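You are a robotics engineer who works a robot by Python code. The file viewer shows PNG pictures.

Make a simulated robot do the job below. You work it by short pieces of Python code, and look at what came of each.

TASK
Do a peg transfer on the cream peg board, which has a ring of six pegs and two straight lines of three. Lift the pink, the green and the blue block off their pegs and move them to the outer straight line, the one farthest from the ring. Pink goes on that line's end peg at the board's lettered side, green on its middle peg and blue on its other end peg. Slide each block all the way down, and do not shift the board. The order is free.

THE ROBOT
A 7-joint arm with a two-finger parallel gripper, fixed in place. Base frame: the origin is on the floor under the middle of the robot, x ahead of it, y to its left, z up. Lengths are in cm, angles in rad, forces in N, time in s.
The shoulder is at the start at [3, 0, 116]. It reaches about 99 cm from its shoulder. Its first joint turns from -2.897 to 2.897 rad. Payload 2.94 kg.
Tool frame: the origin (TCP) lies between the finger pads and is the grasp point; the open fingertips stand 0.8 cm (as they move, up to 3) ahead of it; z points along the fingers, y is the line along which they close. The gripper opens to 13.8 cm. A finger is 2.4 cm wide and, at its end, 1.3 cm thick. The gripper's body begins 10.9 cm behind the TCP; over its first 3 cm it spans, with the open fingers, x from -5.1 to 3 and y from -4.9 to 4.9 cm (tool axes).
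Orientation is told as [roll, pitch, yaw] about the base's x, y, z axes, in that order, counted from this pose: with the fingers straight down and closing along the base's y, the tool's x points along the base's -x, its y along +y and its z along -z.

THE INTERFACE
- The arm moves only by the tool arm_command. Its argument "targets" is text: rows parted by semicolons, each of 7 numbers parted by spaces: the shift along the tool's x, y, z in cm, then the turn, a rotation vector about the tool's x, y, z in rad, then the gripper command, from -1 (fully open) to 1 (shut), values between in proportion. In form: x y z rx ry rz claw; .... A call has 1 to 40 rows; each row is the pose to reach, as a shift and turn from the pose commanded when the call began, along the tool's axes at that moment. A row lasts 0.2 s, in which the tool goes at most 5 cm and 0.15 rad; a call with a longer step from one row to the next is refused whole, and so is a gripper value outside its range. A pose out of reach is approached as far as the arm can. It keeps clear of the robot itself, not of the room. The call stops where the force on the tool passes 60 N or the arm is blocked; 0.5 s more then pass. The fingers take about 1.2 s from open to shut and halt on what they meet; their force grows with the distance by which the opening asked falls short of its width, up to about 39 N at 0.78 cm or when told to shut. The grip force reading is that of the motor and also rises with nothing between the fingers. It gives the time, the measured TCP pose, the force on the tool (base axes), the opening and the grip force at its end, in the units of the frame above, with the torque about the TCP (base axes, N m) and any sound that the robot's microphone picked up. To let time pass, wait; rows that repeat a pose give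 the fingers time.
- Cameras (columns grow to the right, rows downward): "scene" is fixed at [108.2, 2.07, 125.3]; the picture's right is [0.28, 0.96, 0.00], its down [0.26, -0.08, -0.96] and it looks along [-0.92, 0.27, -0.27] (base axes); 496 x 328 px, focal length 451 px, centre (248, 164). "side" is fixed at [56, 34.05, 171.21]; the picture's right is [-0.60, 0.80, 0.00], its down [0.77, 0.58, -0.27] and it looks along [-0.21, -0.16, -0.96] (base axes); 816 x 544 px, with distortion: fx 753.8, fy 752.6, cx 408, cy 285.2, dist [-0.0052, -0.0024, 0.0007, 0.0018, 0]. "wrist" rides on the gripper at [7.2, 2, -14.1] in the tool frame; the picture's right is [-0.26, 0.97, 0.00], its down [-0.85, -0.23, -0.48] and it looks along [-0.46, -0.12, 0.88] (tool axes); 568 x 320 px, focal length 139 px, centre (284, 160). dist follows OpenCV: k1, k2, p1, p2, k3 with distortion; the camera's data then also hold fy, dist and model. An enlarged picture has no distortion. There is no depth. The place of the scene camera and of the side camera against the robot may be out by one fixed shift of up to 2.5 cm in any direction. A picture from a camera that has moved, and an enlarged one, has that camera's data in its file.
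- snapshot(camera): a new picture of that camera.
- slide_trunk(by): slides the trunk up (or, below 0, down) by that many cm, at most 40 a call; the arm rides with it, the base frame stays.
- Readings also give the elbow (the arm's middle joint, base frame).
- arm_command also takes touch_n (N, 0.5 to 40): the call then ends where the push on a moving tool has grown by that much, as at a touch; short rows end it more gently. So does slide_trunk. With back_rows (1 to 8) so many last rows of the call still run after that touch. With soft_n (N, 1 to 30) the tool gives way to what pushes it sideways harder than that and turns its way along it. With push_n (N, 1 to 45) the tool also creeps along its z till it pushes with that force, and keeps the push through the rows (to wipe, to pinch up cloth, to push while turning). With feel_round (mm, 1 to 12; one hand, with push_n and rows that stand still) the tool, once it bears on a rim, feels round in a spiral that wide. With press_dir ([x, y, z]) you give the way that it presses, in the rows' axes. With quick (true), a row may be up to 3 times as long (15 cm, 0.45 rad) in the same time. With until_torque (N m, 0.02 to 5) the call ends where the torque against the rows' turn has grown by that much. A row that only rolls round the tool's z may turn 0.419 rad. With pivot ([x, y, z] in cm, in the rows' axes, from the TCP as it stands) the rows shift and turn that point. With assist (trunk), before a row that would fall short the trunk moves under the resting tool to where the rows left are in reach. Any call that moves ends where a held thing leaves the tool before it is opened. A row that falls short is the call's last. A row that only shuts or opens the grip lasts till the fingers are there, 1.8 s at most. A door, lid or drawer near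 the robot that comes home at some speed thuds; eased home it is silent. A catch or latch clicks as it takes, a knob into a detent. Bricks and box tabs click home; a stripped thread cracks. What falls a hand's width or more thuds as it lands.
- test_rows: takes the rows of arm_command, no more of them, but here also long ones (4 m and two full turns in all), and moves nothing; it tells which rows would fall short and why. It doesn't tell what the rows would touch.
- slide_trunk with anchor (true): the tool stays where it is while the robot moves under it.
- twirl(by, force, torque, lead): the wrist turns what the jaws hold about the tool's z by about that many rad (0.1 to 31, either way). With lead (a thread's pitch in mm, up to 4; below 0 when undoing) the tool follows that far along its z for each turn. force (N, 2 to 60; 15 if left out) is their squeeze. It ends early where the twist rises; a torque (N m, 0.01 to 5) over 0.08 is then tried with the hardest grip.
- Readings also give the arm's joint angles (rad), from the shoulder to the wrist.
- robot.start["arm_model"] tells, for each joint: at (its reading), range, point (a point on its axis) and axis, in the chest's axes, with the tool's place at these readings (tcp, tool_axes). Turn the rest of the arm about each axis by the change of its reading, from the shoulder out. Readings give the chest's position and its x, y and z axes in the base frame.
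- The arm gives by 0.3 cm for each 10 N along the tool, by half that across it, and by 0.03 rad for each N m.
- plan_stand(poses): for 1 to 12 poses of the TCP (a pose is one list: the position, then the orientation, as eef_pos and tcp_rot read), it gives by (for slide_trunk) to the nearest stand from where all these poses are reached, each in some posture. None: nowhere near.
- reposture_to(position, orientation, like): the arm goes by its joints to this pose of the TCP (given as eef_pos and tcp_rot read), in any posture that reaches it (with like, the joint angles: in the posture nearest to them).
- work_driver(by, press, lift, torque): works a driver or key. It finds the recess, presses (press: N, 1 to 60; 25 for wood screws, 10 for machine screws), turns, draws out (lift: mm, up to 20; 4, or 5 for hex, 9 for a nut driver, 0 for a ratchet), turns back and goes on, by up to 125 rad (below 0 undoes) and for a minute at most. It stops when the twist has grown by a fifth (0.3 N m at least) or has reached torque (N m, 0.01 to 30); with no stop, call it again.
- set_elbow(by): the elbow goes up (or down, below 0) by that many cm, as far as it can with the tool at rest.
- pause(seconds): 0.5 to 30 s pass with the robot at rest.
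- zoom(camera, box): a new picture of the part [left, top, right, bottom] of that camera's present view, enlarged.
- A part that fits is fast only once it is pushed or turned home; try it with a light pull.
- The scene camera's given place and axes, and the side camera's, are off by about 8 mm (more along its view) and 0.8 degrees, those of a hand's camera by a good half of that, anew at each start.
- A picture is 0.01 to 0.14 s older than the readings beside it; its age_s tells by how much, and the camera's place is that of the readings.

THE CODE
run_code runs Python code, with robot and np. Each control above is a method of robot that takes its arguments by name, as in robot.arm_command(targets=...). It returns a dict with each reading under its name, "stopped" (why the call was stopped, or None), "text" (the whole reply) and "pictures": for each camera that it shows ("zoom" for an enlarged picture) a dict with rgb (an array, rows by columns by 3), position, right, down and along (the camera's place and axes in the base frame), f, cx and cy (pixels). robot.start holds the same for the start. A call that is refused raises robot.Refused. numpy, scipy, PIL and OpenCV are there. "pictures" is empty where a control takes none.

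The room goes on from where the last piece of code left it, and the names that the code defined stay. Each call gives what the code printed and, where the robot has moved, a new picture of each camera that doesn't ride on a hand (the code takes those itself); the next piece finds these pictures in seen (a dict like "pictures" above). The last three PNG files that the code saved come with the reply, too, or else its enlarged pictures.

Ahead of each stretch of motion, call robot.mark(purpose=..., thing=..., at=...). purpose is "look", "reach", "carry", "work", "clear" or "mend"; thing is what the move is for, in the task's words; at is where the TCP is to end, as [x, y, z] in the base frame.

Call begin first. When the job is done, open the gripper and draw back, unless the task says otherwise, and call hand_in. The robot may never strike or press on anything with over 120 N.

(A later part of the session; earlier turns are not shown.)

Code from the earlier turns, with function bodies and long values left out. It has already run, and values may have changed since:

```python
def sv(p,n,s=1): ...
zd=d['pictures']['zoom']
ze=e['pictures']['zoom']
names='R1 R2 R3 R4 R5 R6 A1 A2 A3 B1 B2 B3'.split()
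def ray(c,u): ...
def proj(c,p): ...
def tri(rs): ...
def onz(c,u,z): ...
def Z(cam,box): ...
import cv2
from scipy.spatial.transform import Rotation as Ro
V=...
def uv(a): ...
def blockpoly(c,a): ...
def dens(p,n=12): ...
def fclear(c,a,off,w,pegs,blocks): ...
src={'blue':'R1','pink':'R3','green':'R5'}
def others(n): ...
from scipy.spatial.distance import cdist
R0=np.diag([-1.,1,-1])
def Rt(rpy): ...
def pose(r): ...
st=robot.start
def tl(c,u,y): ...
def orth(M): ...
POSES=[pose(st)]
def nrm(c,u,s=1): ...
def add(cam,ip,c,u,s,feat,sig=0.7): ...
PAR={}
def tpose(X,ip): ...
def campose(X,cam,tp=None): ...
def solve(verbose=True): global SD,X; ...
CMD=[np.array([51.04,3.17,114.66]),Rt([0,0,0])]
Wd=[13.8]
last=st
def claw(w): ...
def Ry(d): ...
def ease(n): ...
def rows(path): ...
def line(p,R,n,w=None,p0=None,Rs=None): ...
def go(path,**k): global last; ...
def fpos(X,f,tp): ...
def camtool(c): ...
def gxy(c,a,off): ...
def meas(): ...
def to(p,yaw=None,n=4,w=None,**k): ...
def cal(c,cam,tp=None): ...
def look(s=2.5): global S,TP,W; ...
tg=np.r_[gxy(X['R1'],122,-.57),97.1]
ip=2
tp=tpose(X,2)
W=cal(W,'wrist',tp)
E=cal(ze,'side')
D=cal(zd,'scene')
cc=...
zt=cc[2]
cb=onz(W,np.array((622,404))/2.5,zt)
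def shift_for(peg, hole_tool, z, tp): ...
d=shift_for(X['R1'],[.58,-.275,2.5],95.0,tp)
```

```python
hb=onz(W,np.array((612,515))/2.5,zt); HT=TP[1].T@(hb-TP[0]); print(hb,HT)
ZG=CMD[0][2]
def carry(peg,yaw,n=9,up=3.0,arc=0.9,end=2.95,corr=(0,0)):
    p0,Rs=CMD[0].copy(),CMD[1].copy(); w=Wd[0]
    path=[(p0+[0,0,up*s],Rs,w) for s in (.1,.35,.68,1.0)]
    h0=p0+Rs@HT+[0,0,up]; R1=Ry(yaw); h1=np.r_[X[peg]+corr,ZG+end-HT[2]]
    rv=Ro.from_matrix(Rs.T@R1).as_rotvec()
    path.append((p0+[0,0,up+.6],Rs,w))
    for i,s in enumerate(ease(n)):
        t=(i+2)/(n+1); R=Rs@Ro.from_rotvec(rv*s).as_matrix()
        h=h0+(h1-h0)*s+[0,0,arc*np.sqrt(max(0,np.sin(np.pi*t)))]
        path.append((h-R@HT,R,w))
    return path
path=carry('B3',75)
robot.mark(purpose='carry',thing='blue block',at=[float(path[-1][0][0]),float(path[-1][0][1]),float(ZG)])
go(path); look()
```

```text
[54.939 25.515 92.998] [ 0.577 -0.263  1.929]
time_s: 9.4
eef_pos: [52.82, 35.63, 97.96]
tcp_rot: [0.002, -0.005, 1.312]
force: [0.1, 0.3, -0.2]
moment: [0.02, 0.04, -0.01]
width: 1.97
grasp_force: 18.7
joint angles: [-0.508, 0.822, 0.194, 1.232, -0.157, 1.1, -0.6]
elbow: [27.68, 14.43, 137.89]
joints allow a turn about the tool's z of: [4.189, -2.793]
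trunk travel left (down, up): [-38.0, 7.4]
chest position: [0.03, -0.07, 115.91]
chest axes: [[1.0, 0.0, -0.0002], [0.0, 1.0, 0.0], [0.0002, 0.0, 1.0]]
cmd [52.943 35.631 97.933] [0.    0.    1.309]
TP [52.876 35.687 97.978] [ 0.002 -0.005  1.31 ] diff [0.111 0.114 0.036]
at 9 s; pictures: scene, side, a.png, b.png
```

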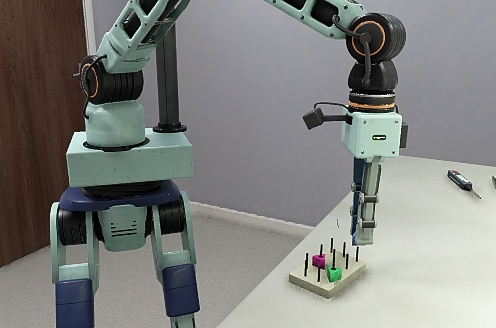

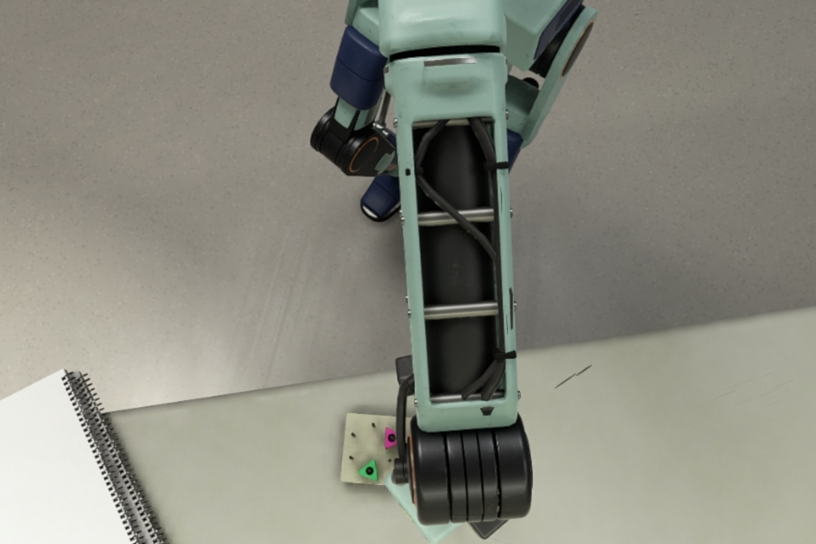

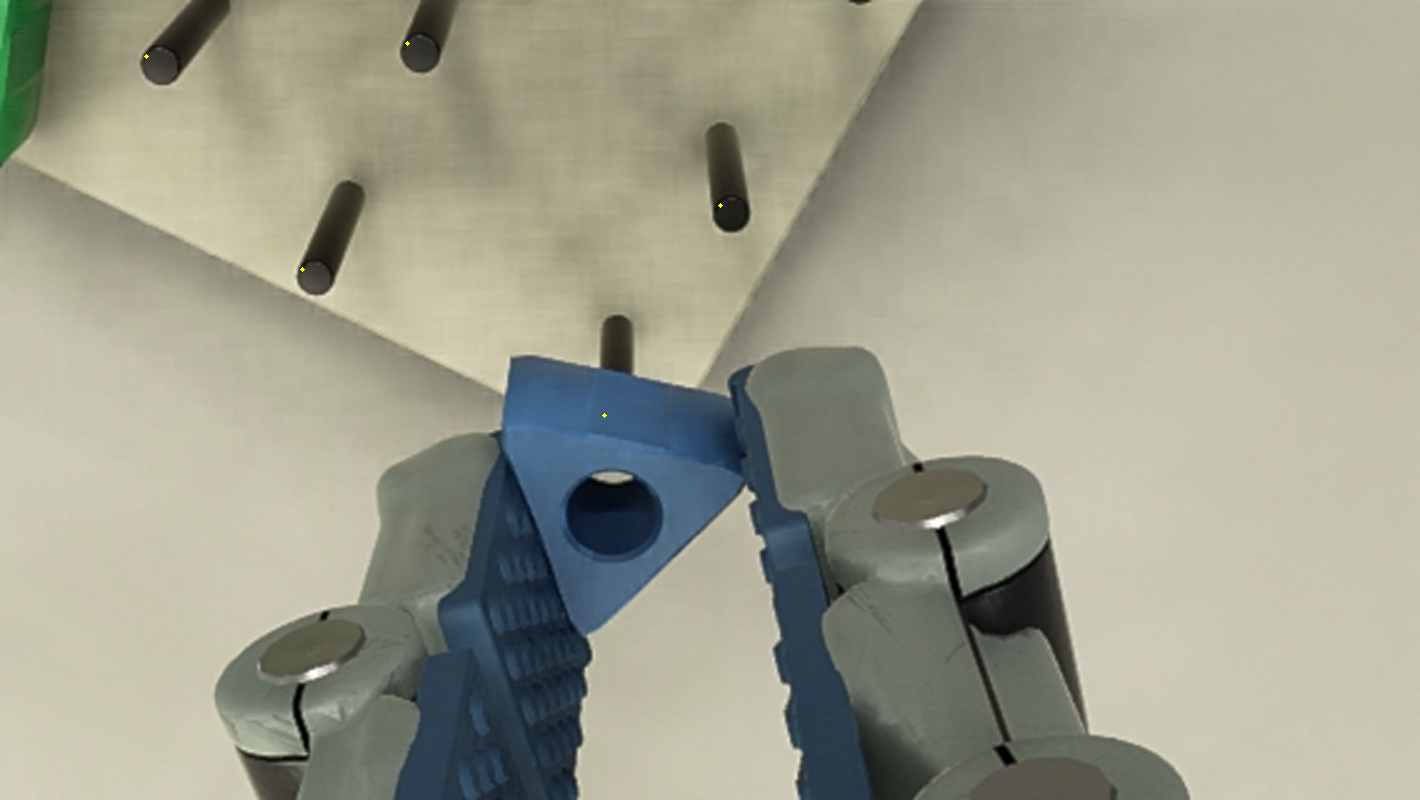

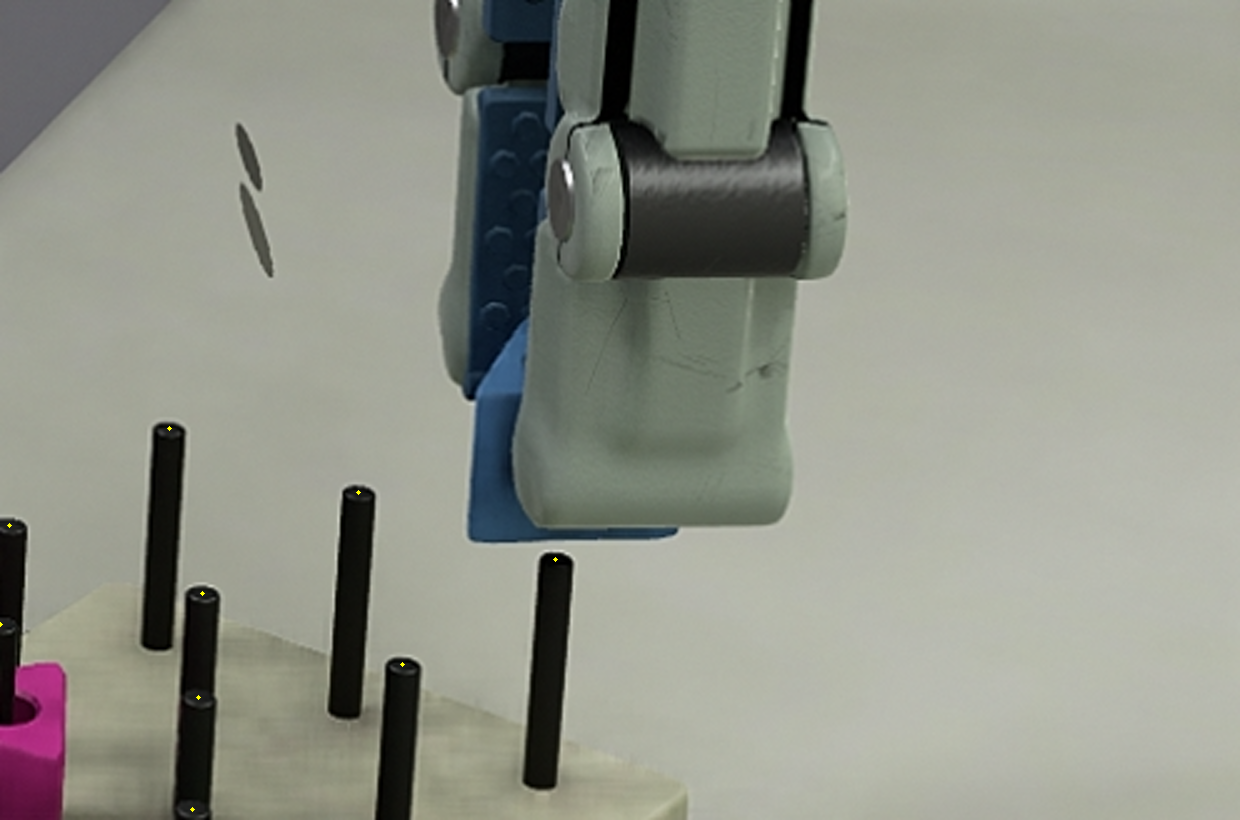

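```python
def refit(tops,extra=()):
    global tp,W,S
    POSES.append(TP); ip=len(POSES)-1; PAR['pose%d'%ip]=(np.zeros(6),np.array([.08,.08,.05]+[.002]*3))
    for n,u in tops.items(): add('wrist',ip,W,u,2.5,('top',n),.5)
    for u,f in extra: add('scene',ip,S,u,2.5,f,1.)
    solve(False); tp=tpose(X,ip); W=cal(W,'wrist',tp); S=cal(S,'scene')
    print('pose corr',X['pose%d'%ip],'pz',X['pz'],'tp',tp[0],'cmd',CMD[0])
PAR['o2']=(X['o1']+[-.195,.02],np.array([.03,.03]))
refit(dict(R4=(160,65),A2=(420,53),A3=(315,277),B2=(731,213)),[((561,199),('tool','h20',1,-1,'o2'))])
print(tp[1].T@(np.r_[X['B3'],X['pz']]-tp[0]),HT)
def hole_tool(u,z):
    o,d=ray(W,np.array(u)/2.5); o=tp[1].T@(o-tp[0]); d=tp[1].T@d; return o+d*(z-o[2])/d[2]
print(hole_tool((614,515),HT[2]))
print(proj(W,np.r_[X['B3'],X['pz']-X['ph']])*2.5)
bp=blockpoly(HT[:2]/1.02,90)*1.02
for q in bp[1::3]: print(proj(S,tp[0]+tp[1]@np.r_[q,HT[2]+1.62])*2.5,proj(W,tp[0]+tp[1]@np.r_[q,HT[2]+1.62])*2.5,proj(W,tp[0]+tp[1]@np.r_[q,HT[2]])*2.5)
print(X['wrist'],X['B3'])
```

```text
pose corr [ 0.029 -0.087  0.041 -0.    -0.    -0.   ] pz [93.855] tp [52.904 35.6   98.019] cmd [52.943 35.631 97.933]
[ 0.526 -0.277  4.16 ] [ 0.577 -0.263  1.929]
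[ 0.579 -0.246  1.929]
[616.43  329.272]
[524.427 451.918] [742.278 409.148] [750.744 480.941]
[673.614 530.19 ] [582.347 556.751] [578.021 637.319]
[466.    532.815] [517.322 353.926] [507.402 422.296]
[-0.232 -0.367 -0.266  0.004  0.008  0.006] [53.037 35.041]
at 9 s; pictures: none, as the robot has not moved
```

```python
def lower(peg,extra=.05,BH=0.89):
    hb=tp[0]+tp[1]@(HT+[0,0,.8]); top=(tp[0]+tp[1]@HT)[2]
    dxy=X[peg]-hb[:2]; dz=X['pz'][0]-BH-top-extra; print(dxy,dz)
    p0=CMD[0].copy()
    path=[(p0+np.r_[dxy*min(1,(i+1)/2),dz*s],CMD[1],Wd[0]) for i,s in enumerate(ease(9))]
    path+=[path[-1]]
    return go(path,touch_n=3)
HT=hole_tool((614,515),HT[2])
lower('B3',0.0); look()
```

```text
[0.044 0.05 ] -3.1213428294262684
time_s: 11.6
eef_pos: [53.13, 35.64, 94.98]
tcp_rot: [0.0, -0.005, 1.31]
force: [-0.5, -0.6, 0.8]
moment: [0.01, 0.01, 0.01]
width: 1.97
grasp_force: 18.9
joint angles: [-0.508, 0.864, 0.188, 1.248, -0.162, 1.042, -0.595]
elbow: [28.42, 15.16, 136.77]
joints allow a turn about the tool's z of: [4.189, -2.793]
trunk travel left (down, up): [-38.0, 7.4]
chest position: [0.01, -0.07, 115.91]
chest axes: [[1.0, 0.0, 0.0001], [0.0, 1.0, 0.0], [-0.0001, 0.0, 1.0]]
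cmd [52.987 35.681 94.811] [0.    0.    1.309]
TP [53.117 35.664 94.902] [ 0.    -0.006  1.308] diff [-0.026  0.049 -0.156]
at 12 s; pictures: scene, side, a.png, b.png
```

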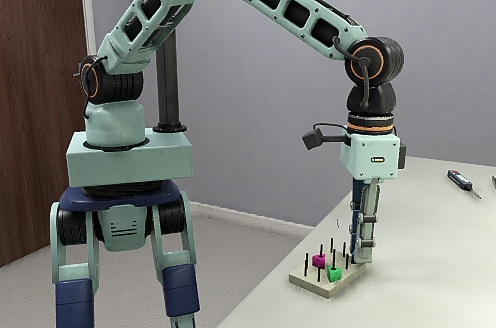

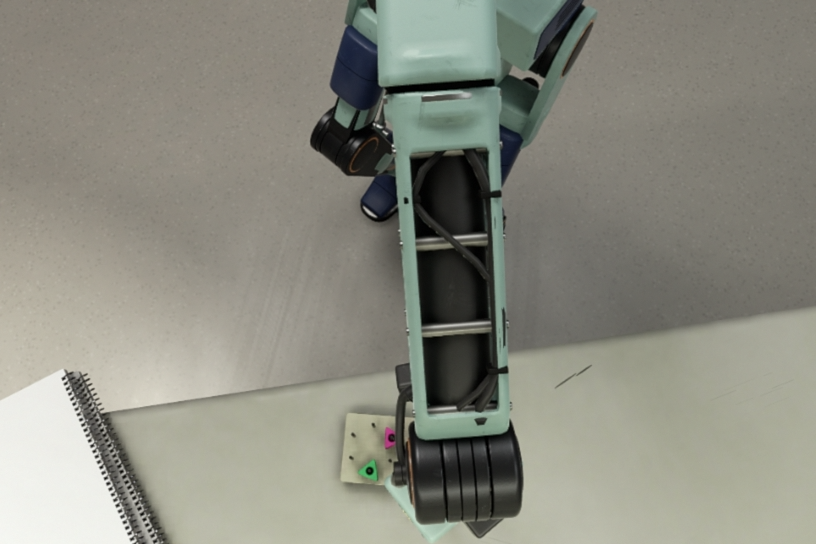

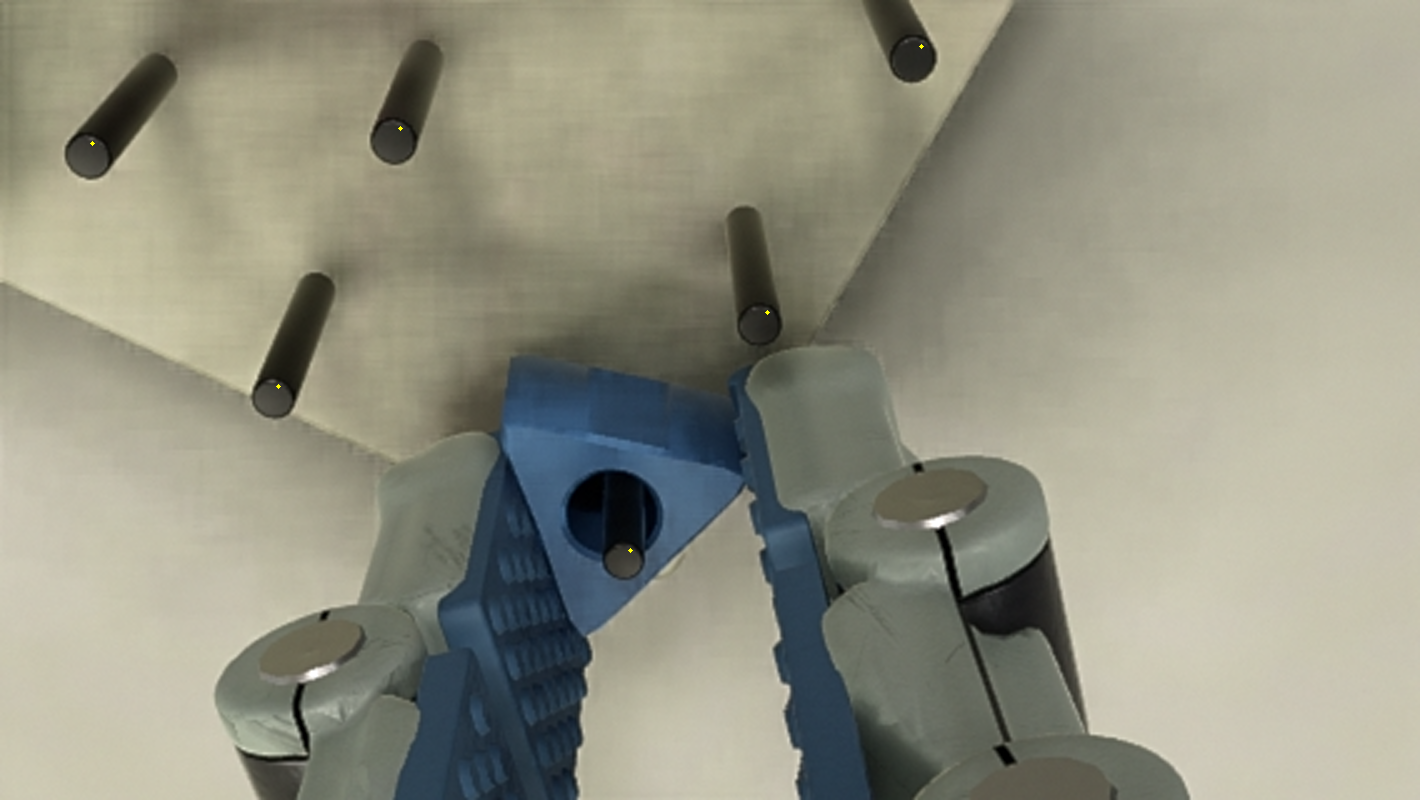

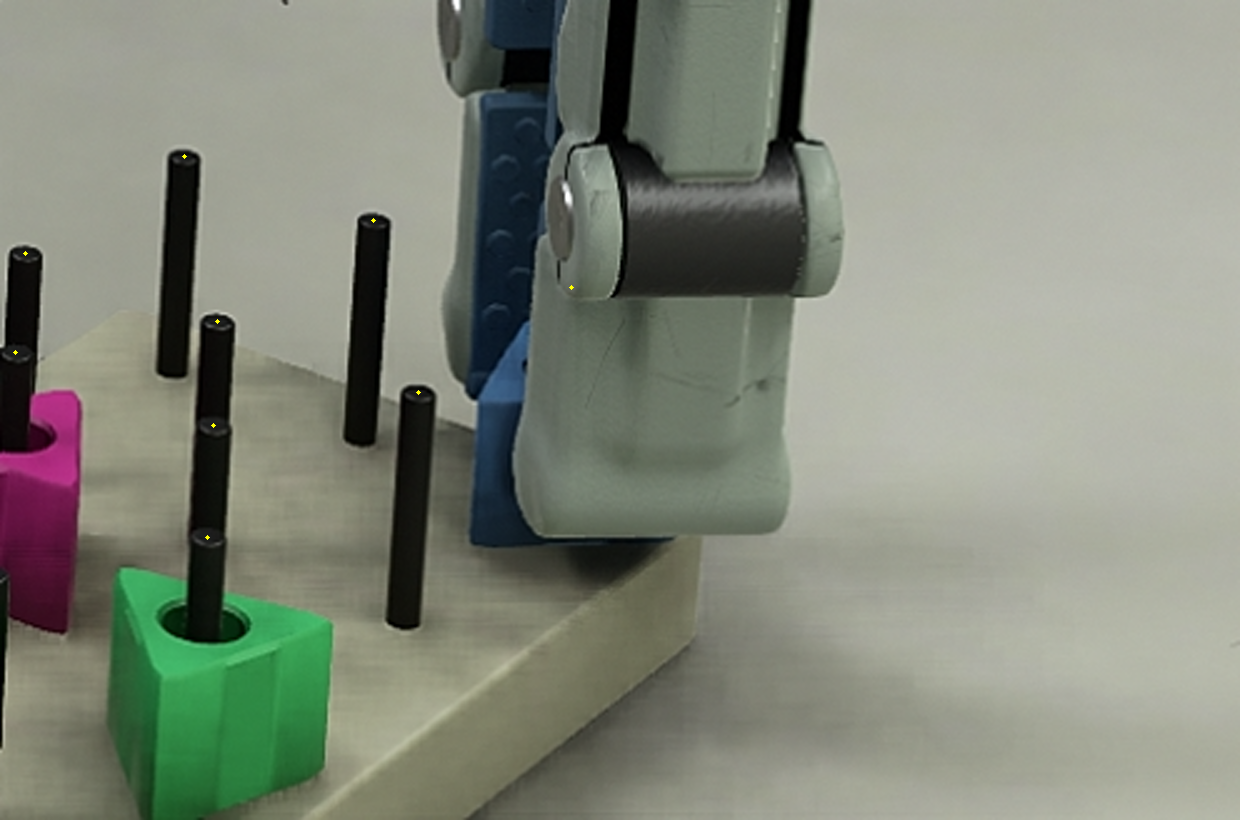

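```python
refit(dict(R4=(89,156),A2=(393,141),A3=(273,398),B2=(759,324),B1=(912,59),B3=(623,560)),[((561,218),('tool','h20',1,-1,'o2'))])
print(tp[1].T@(np.r_[X['B3'],X['pz']]-tp[0]),HT)
PP={n:X[n].copy() for n in names}
E=cal(ze,'side'); zt=X['pz'][0]-.89
for k,(ve,vd,ce,cd) in V.items():
    c=onz(E,np.array(ce)/1.5,zt); print(k,[round(float(np.degrees(np.arctan2(*(onz(E,np.array(v)/1.5,zt)-c)[1::-1]))%120),1) for v in ve])
def bpoly(c,a): return c+1.02*blockpoly(np.zeros(2),a)
K=bpoly(PP['R3'],124.2)
for a in (198,201,204,207,210):
    print(a,[np.round(fclear(PP['R5'],a,o,2.5,others('R5'),[K]),2) for o in (.4,.5,.55,.6,.65)])
for a in (-2,0,2,4):
    print(a,[np.round(fclear(PP['R3'],a,o,2.5,others('R3'),[])[0],2) for o in (-.4,-.5,-.55,-.6,-.65)])
```

```text
pose corr [-0.087 -0.045  0.029 -0.     0.    -0.   ] pz [93.841] tp [53.03  35.619 94.931] cmd [52.987 35.681 94.811]
[ 0.544 -0.169  1.087] [ 0.579 -0.246  1.929]
blue [3.4, 2.7, 4.9]
pink [1.8, 3.7, 3.7]
green [76.0, 72.1, 74.6]
198 [array([ 0.69, -0.07]), array([ 0.79, -0.01]), array([0.83, 0.04]), array([0.79, 0.09]), array([0.74, 0.14])]
201 [array([0.77, 0.04]), array([0.74, 0.14]), array([0.71, 0.18]), array([0.66, 0.22]), array([0.61, 0.27])]
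204 [array([0.68, 0.16]), array([0.62, 0.26]), array([0.6 , 0.31]), array([0.55, 0.36]), array([0.51, 0.4 ])]
207 [array([0.57, 0.3 ]), array([0.51, 0.4 ]), array([0.48, 0.45]), array([0.45, 0.5 ]), array([0.43, 0.55])]
210 [array([0.45, 0.45]), array([0.39, 0.54]), array([0.36, 0.59]), array([0.33, 0.64]), array([0.31, 0.69])]
-2 [np.float64(0.02), np.float64(0.12), np.float64(0.17), np.float64(0.22), np.float64(0.27)]
0 [np.float64(0.09), np.float64(0.19), np.float64(0.24), np.float64(0.29), np.float64(0.34)]
2 [np.float64(0.16), np.float64(0.26), np.float64(0.31), np.float64(0.36), np.float64(0.41)]
4 [np.float64(0.12), np.float64(0.22), np.float64(0.27), np.float64(0.32), np.float64(0.37)]
at 12 s; pictures: none, as the robot has not moved
```

```python
def release(thing,w=2.5):
    robot.mark(purpose='clear',thing=thing,at=[float(x) for x in CMD[0]+[0,0,2.8]])
    p0=CMD[0].copy()
    return go([(p0,CMD[1],w)]*2+[(p0+[0,0,2.8*s],CMD[1],w) for s in ease(4)])
def over(peg,yaw,ht,thing,n=8,z=97.1):
    R=Ry(yaw); p=np.r_[X[peg]-(R@np.r_[ht,0])[:2],z]
    robot.mark(purpose='reach',thing=thing,at=[float(p[0]),float(p[1]),94.95])
    path=line(p,R,n); path=[(q+[0,0,.4*np.sin(np.pi*(i+1)/n)],r,w) for i,(q,r,w) in enumerate(path)]
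    return go(path)
release('blue block')
if not last['stopped']:
    over('R5',111,[-.62,-.25],'green block')
look()
```

```text
time_s: 13.6
eef_pos: [52.87, 35.73, 97.77]
tcp_rot: [0.0, 0.004, 1.309]
force: [0.2, 0.9, 0.2]
moment: [0.02, 0.0, 0.03]
width: 2.45
grasp_force: 0.1
joint angles: [-0.511, 0.831, 0.194, 1.222, -0.161, 1.105, -0.595]
elbow: [27.59, 14.9, 137.7]
joints allow a turn about the tool's z of: [4.014, -2.793]
trunk travel left (down, up): [-38.0, 7.4]
chest position: [0.02, -0.07, 115.91]
chest axes: [[1.0, 0.0, 0.0], [0.0, 1.0, 0.0], [0.0, 0.0, 1.0]]
cmd [52.987 35.681 97.611] [0.    0.    1.309]
time_s: 15.5
eef_pos: [56.76, 28.4, 97.17]
tcp_rot: [0.001, -0.002, 1.94]
force: [-0.3, -0.6, 0.0]
moment: [-0.01, -0.02, 0.0]
width: 2.45
grasp_force: 0.1
joint angles: [-0.297, 0.836, 0.326, 1.26, -0.269, 1.089, -1.293]
elbow: [30.07, 9.56, 137.41]
joints allow a turn about the tool's z of: [4.887, -1.92]
trunk travel left (down, up): [-38.0, 7.4]
chest position: [0.02, -0.07, 115.91]
chest axes: [[1.0, 0.0, 0.0], [0.0, 1.0, 0.0], [0.0, 0.0, 1.0]]
cmd [56.784 28.41  97.1  ] [0.    0.    1.937]
TP [56.769 28.486 97.232] [ 0.001 -0.004  1.939] diff [0.018 0.171 0.124]
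at 16 s; pictures: scene, side, a.png, b.png
```

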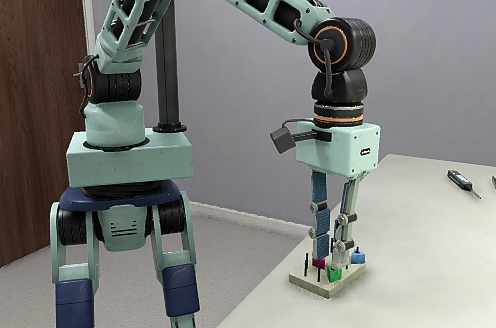

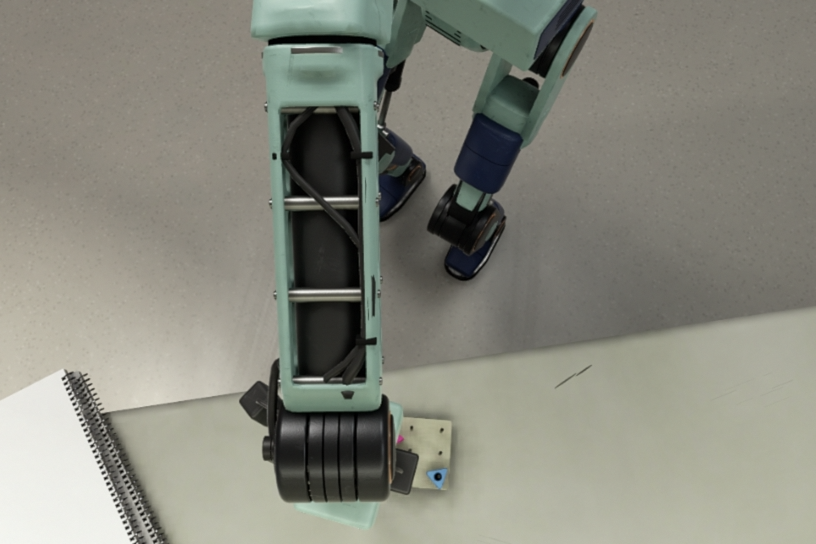

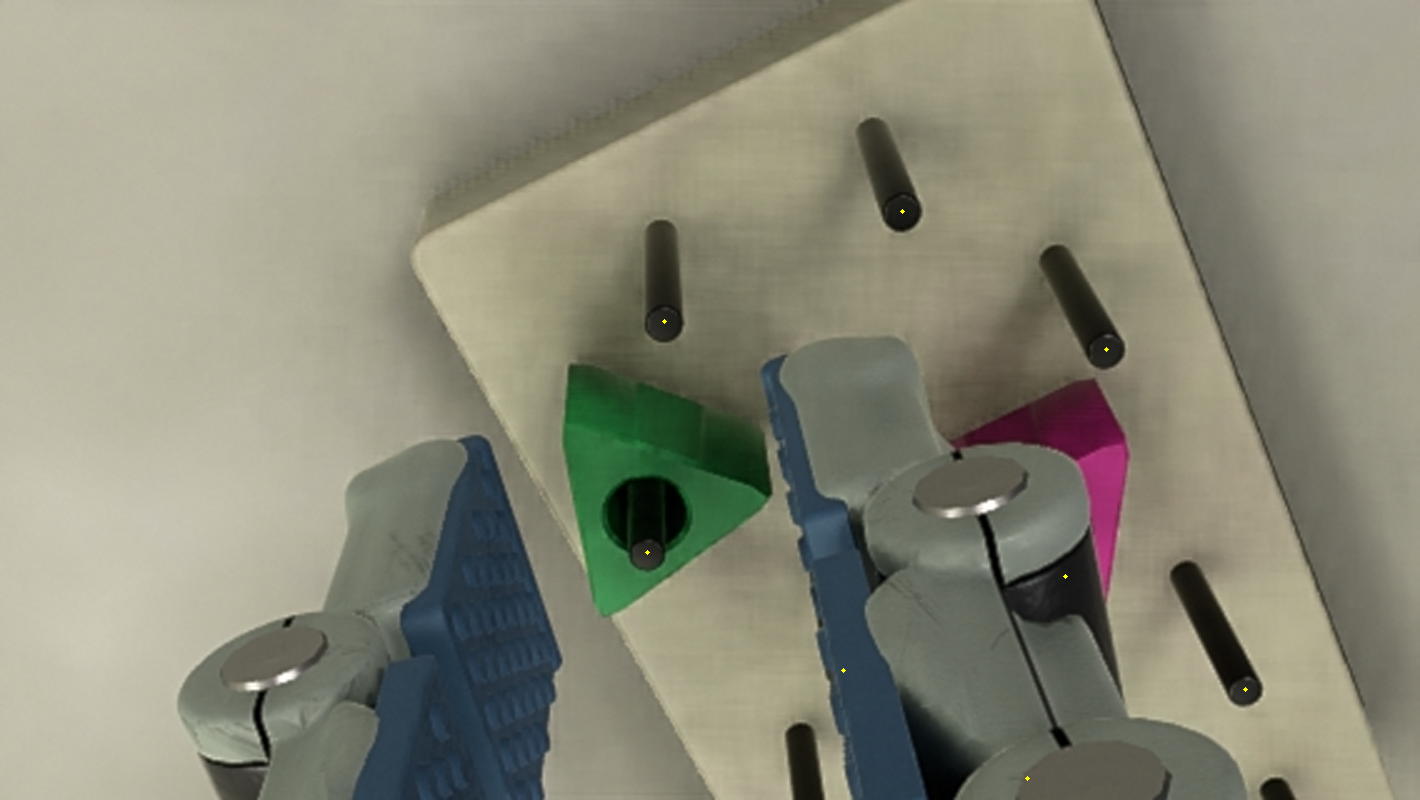

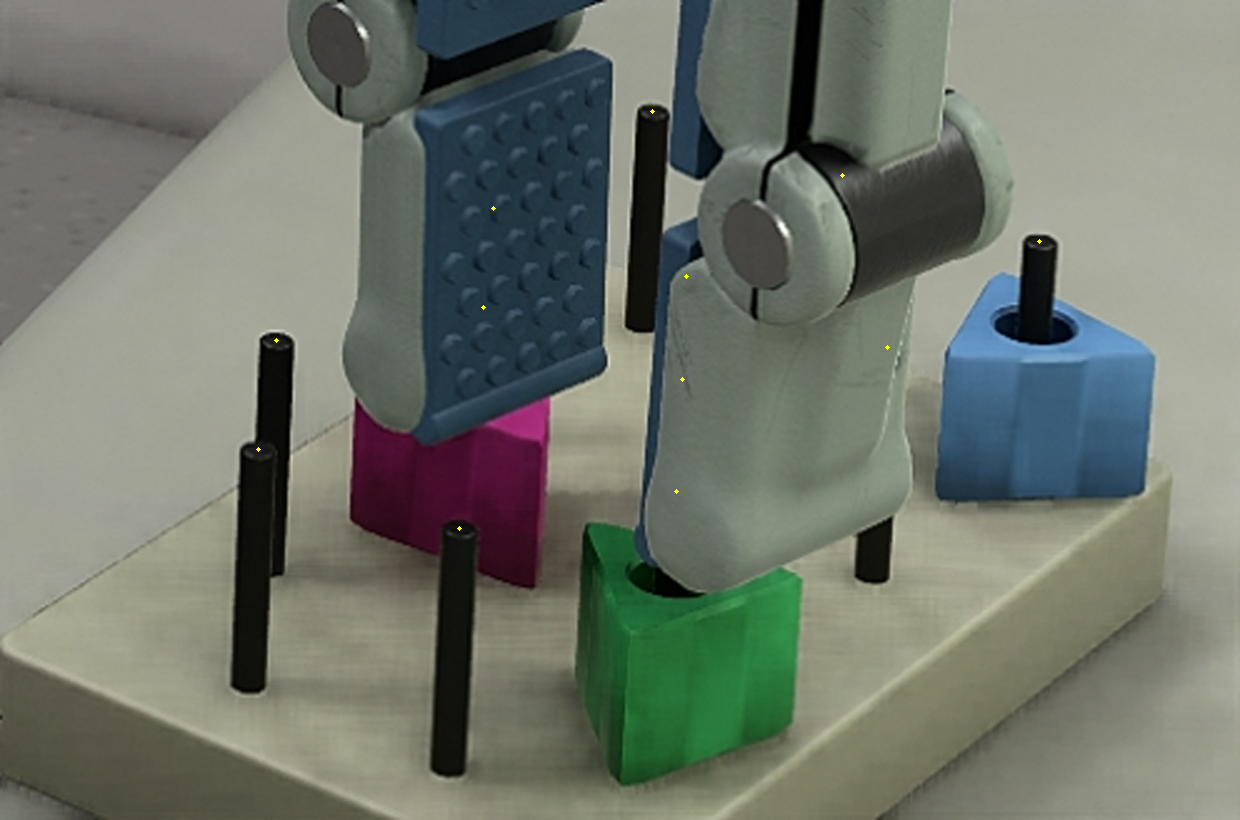

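```python
PAR['o3']=(X['o1']+[.045,-.005],np.array([.02,.02]))
refit(dict(R6=(663,324),R1=(902,213),R2=(1106,351),R5=(647,554),A1=(1245,691)),[((754,245),('tool','h20',1,-1,'o3')),((337,44),('tool','h20',1,1,'o3'))])
print(tp[1].T@(np.r_[X['R5'],X['pz']]-tp[0]))
def grasp(peg,ht,z=94.93):
    d=shift_for(X[peg],np.r_[ht,2.5],z,tp)
    p=0.5*((CMD[0]+d)+(tp[0]+d)); print(d,p)
    go(line(p,CMD[1],6),touch_n=3)
    if not last['stopped']:
        go([(CMD[0],CMD[1],1.5)]*2)
grasp('R5',[-.62,-.26]); look()
```

```text
pose corr [-0.003 -0.015 -0.017  0.001  0.    -0.   ] pz [93.848] tp [56.767 28.471 97.215] cmd [56.784 28.41  97.1  ]
[-0.539 -0.254  3.369]
[ 0.021 -0.074 -2.285] [56.797 28.366 94.872]
time_s: 17.2
eef_pos: [56.66, 28.51, 94.86]
tcp_rot: [0.0, -0.002, 1.937]
force: [-0.3, 1.2, -0.9]
moment: [-0.03, 0.06, 0.01]
width: 2.45
grasp_force: 0.1
joint angles: [-0.3, 0.864, 0.319, 1.278, -0.279, 1.042, -1.285]
elbow: [30.91, 9.83, 136.75]
joints allow a turn about the tool's z of: [4.887, -1.92]
trunk travel left (down, up): [-38.0, 7.4]
chest position: [0.02, -0.07, 115.91]
chest axes: [[1.0, 0.0, 0.0], [0.0, 1.0, 0.0], [0.0, 0.0, 1.0]]
cmd [56.797 28.366 94.872] [0.    0.    1.937]
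time_s: 17.9
eef_pos: [56.67, 28.51, 94.87]
tcp_rot: [0.0, -0.002, 1.937]
force: [-1.0, 0.5, -0.2]
mean force: [-0.2, 0.0, -0.01]
moment: [-0.01, -0.02, 0.01]
width: 2.02
grasp_force: 18.7
joint angles: [-0.3, 0.864, 0.319, 1.278, -0.279, 1.042, -1.285]
elbow: [30.91, 9.83, 136.75]
joints allow a turn about the tool's z of: [4.887, -1.92]
trunk travel left (down, up): [-38.0, 7.4]
chest position: [0.02, -0.07, 115.91]
chest axes: [[1.0, 0.0, 0.0], [0.0, 1.0, 0.0], [0.0, 0.0, 1.0]]
cmd [56.797 28.366 94.872] [0.    0.    1.937]
TP [56.703 28.551 94.873] [ 0.    -0.002  1.936] diff [0.066 0.083 0.006]
at 18 s; pictures: scene, side, a.png, b.png
```

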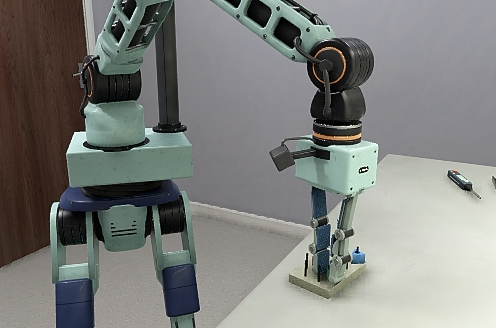

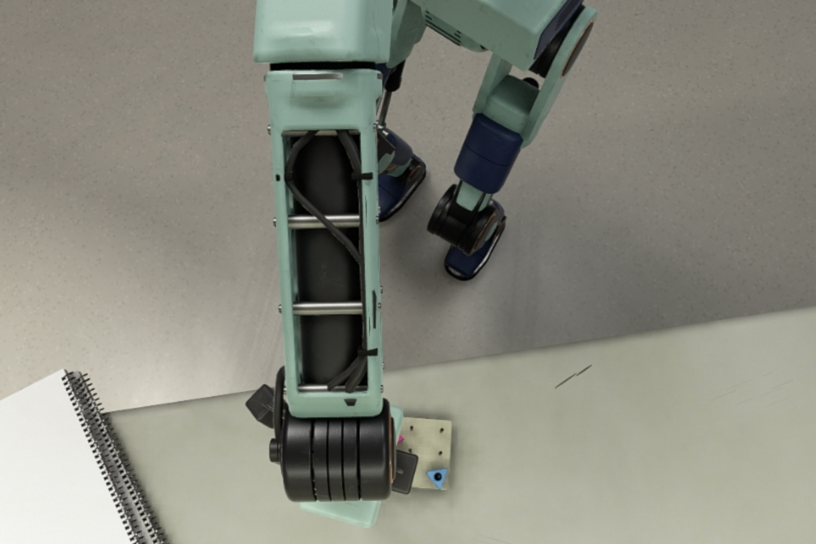

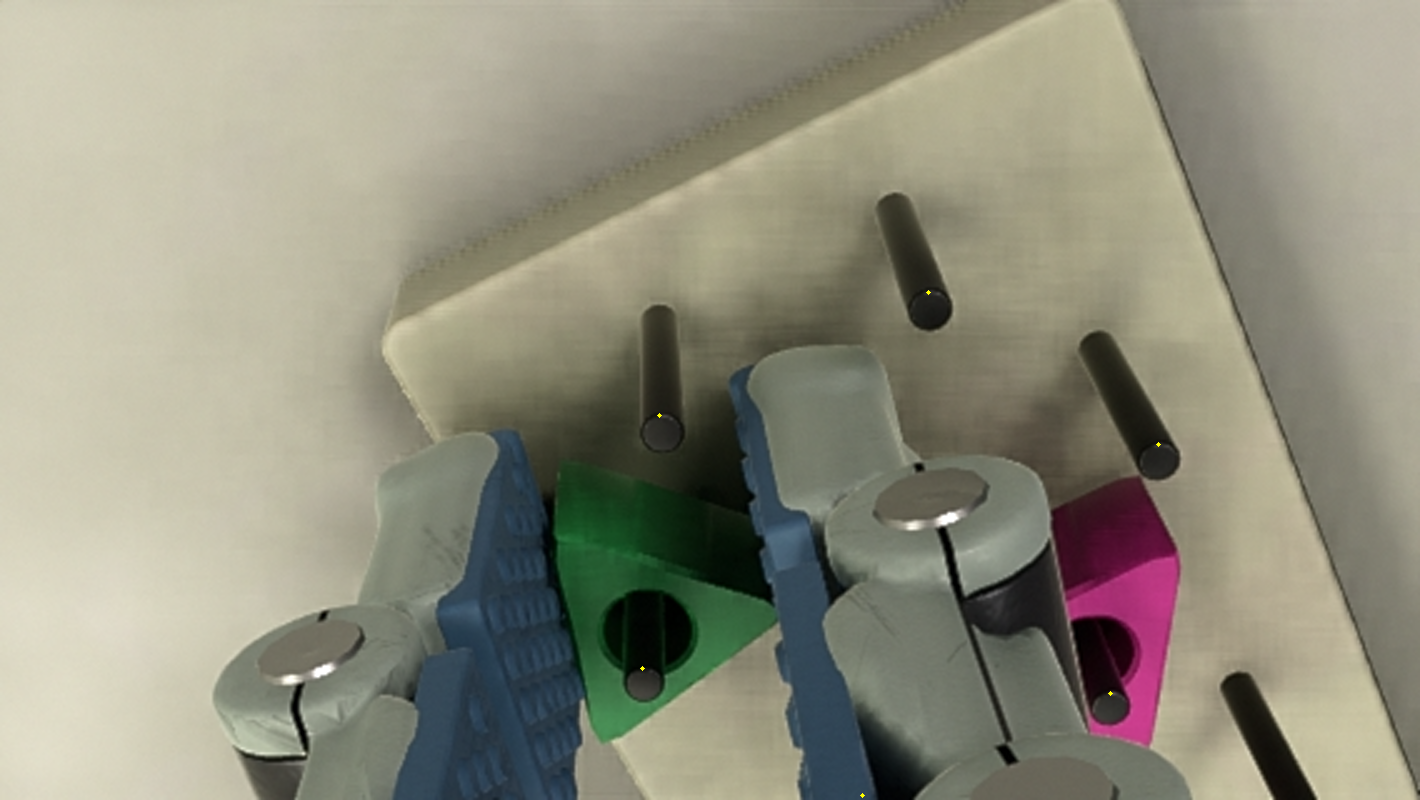

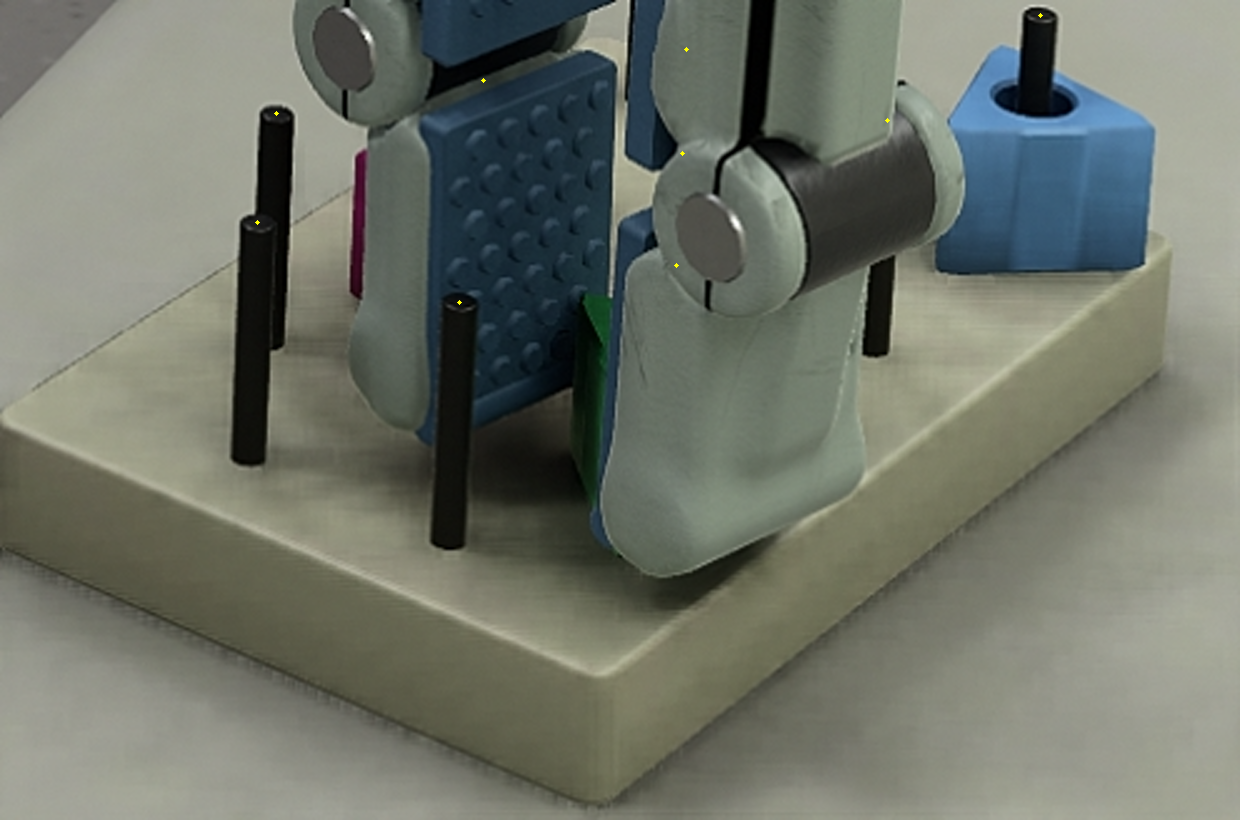

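```python
refit(dict(R6=(662,432),R1=(930,309),R2=(1159,459),R5=(644,683),R3=(1110,707)))
hb=onz(W,np.array((648,633))/2.5,X['pz'][0]-.89); HT=tp[1].T@(hb-tp[0]); print(hb[:2]-X['R5'],HT)
for u in ((556,538),(604,742)):
    q=hole_tool(u,HT[2])-HT; print(q,np.degrees(np.arctan2(q[1],q[0])))
PP={n:X[n].copy() for n in names}
Bb=bpoly(PP['B3']+[.07,-.03],165)
for a in (128,132,136,140,144):
    G=bpoly(PP['B2'],a-6)
    print(a,np.round(fclear(PP['B2'],a,.62,2.5,others('B2'),[Bb]),2),round(cdist(dens(Bb),dens(G)).min(),2),
      [(ap,np.round([*fclear(PP['B1'],ap,-.6,2.5,others('B1'),[G]),cdist(dens(bpoly(PP['B1'],ap)),dens(G)).min()],2)) for ap in (272,277,282)])
```

```text
pose corr [ 0.023 -0.112 -0.011 -0.     0.     0.   ] pz [93.85] tp [56.726 28.44  94.862] cmd [56.797 28.366 94.872]
[-0.039 -0.   ] [-0.593 -0.264  1.903]
[ 1.106 -0.519 -0.   ] -25.136650739285063
[-0.978 -0.681 -0.   ] -145.13503058197207
128 [0.64 1.14] 0.69 [(272, array([0.79, 0.71, 0.25])), (277, array([0.55, 0.8 , 0.31])), (282, array([0.31, 0.89, 0.37]))]
132 [0.61 1.07] 0.65 [(272, array([0.79, 0.65, 0.29])), (277, array([0.55, 0.8 , 0.33])), (282, array([0.31, 0.89, 0.39]))]
136 [0.57 0.99] 0.59 [(272, array([0.79, 0.59, 0.31])), (277, array([0.55, 0.75, 0.36])), (282, array([0.31, 0.88, 0.41]))]
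140 [0.51 0.88] 0.55 [(272, array([0.79, 0.54, 0.34])), (277, array([0.55, 0.7 , 0.38])), (282, array([0.31, 0.85, 0.42]))]
144 [0.43 0.77] 0.51 [(272, array([0.79, 0.49, 0.36])), (277, array([0.55, 0.64, 0.4 ])), (282, array([0.31, 0.79, 0.43]))]
at 18 s; pictures: none, as the robot has not moved
```

```python
ZG=CMD[0][2]
path=carry('B2',46)
robot.mark(purpose='carry',thing='green block',at=[float(path[-1][0][0]),float(path[-1][0][1]),float(ZG)])
go(path); look()
```

```text
Traceback (most recent call last):
  File "code22", line 4, in <module>
    go(path); look()
    ~~^^^^^^
  File "code9", line 18, in go
    last=robot.arm_command(targets=rows(path),**k)
Refused: row 8 steps farther than a row can; nothing moved
at 18 s; pictures: scene, side
```

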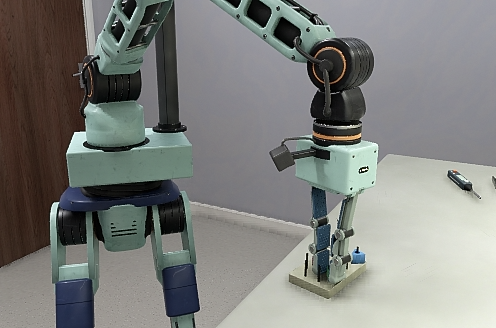

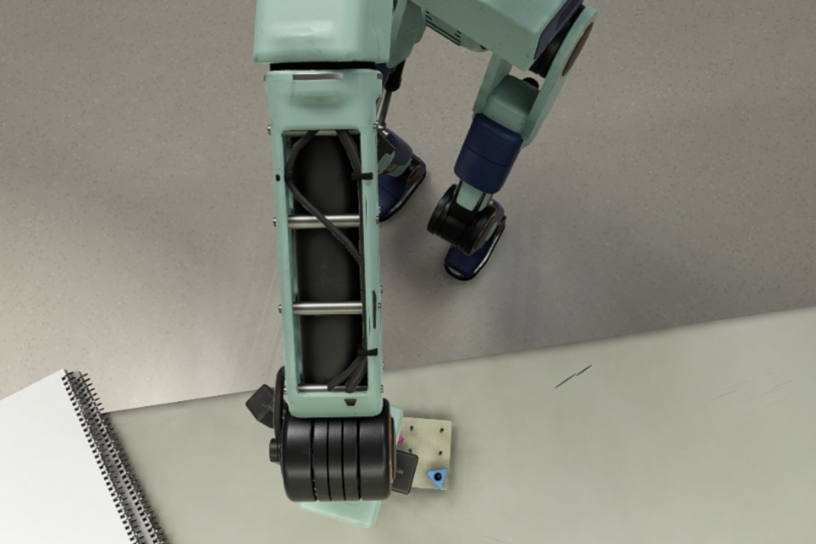

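```python
path=carry('B2',46,n=12)
go(path); look()
```

```text
time_s: 21.6
eef_pos: [50.5, 33.7, 97.78]
tcp_rot: [0.003, 0.002, 0.8]
force: [0.6, 0.3, -1.4]
moment: [-0.02, 0.01, 0.04]
width: 2.02
grasp_force: 18.8
joint angles: [-0.555, 0.733, 0.096, 1.391, -0.073, 1.021, -0.136]
elbow: [25.82, 14.22, 140.43]
joints allow a turn about the tool's z of: [3.665, -3.316]
trunk travel left (down, up): [-38.0, 7.4]
chest position: [0.03, -0.07, 115.91]
chest axes: [[1.0, 0.0, -0.0001], [0.0, 1.0, 0.0], [0.0001, 0.0, 1.0]]
cmd [50.499 33.604 97.822] [0.    0.    0.803]
TP [50.531 33.674 97.793] [0.003 0.001 0.8  ] diff [ 0.061 -0.051  0.027]
at 22 s; pictures: scene, side, a.png, b.png
```

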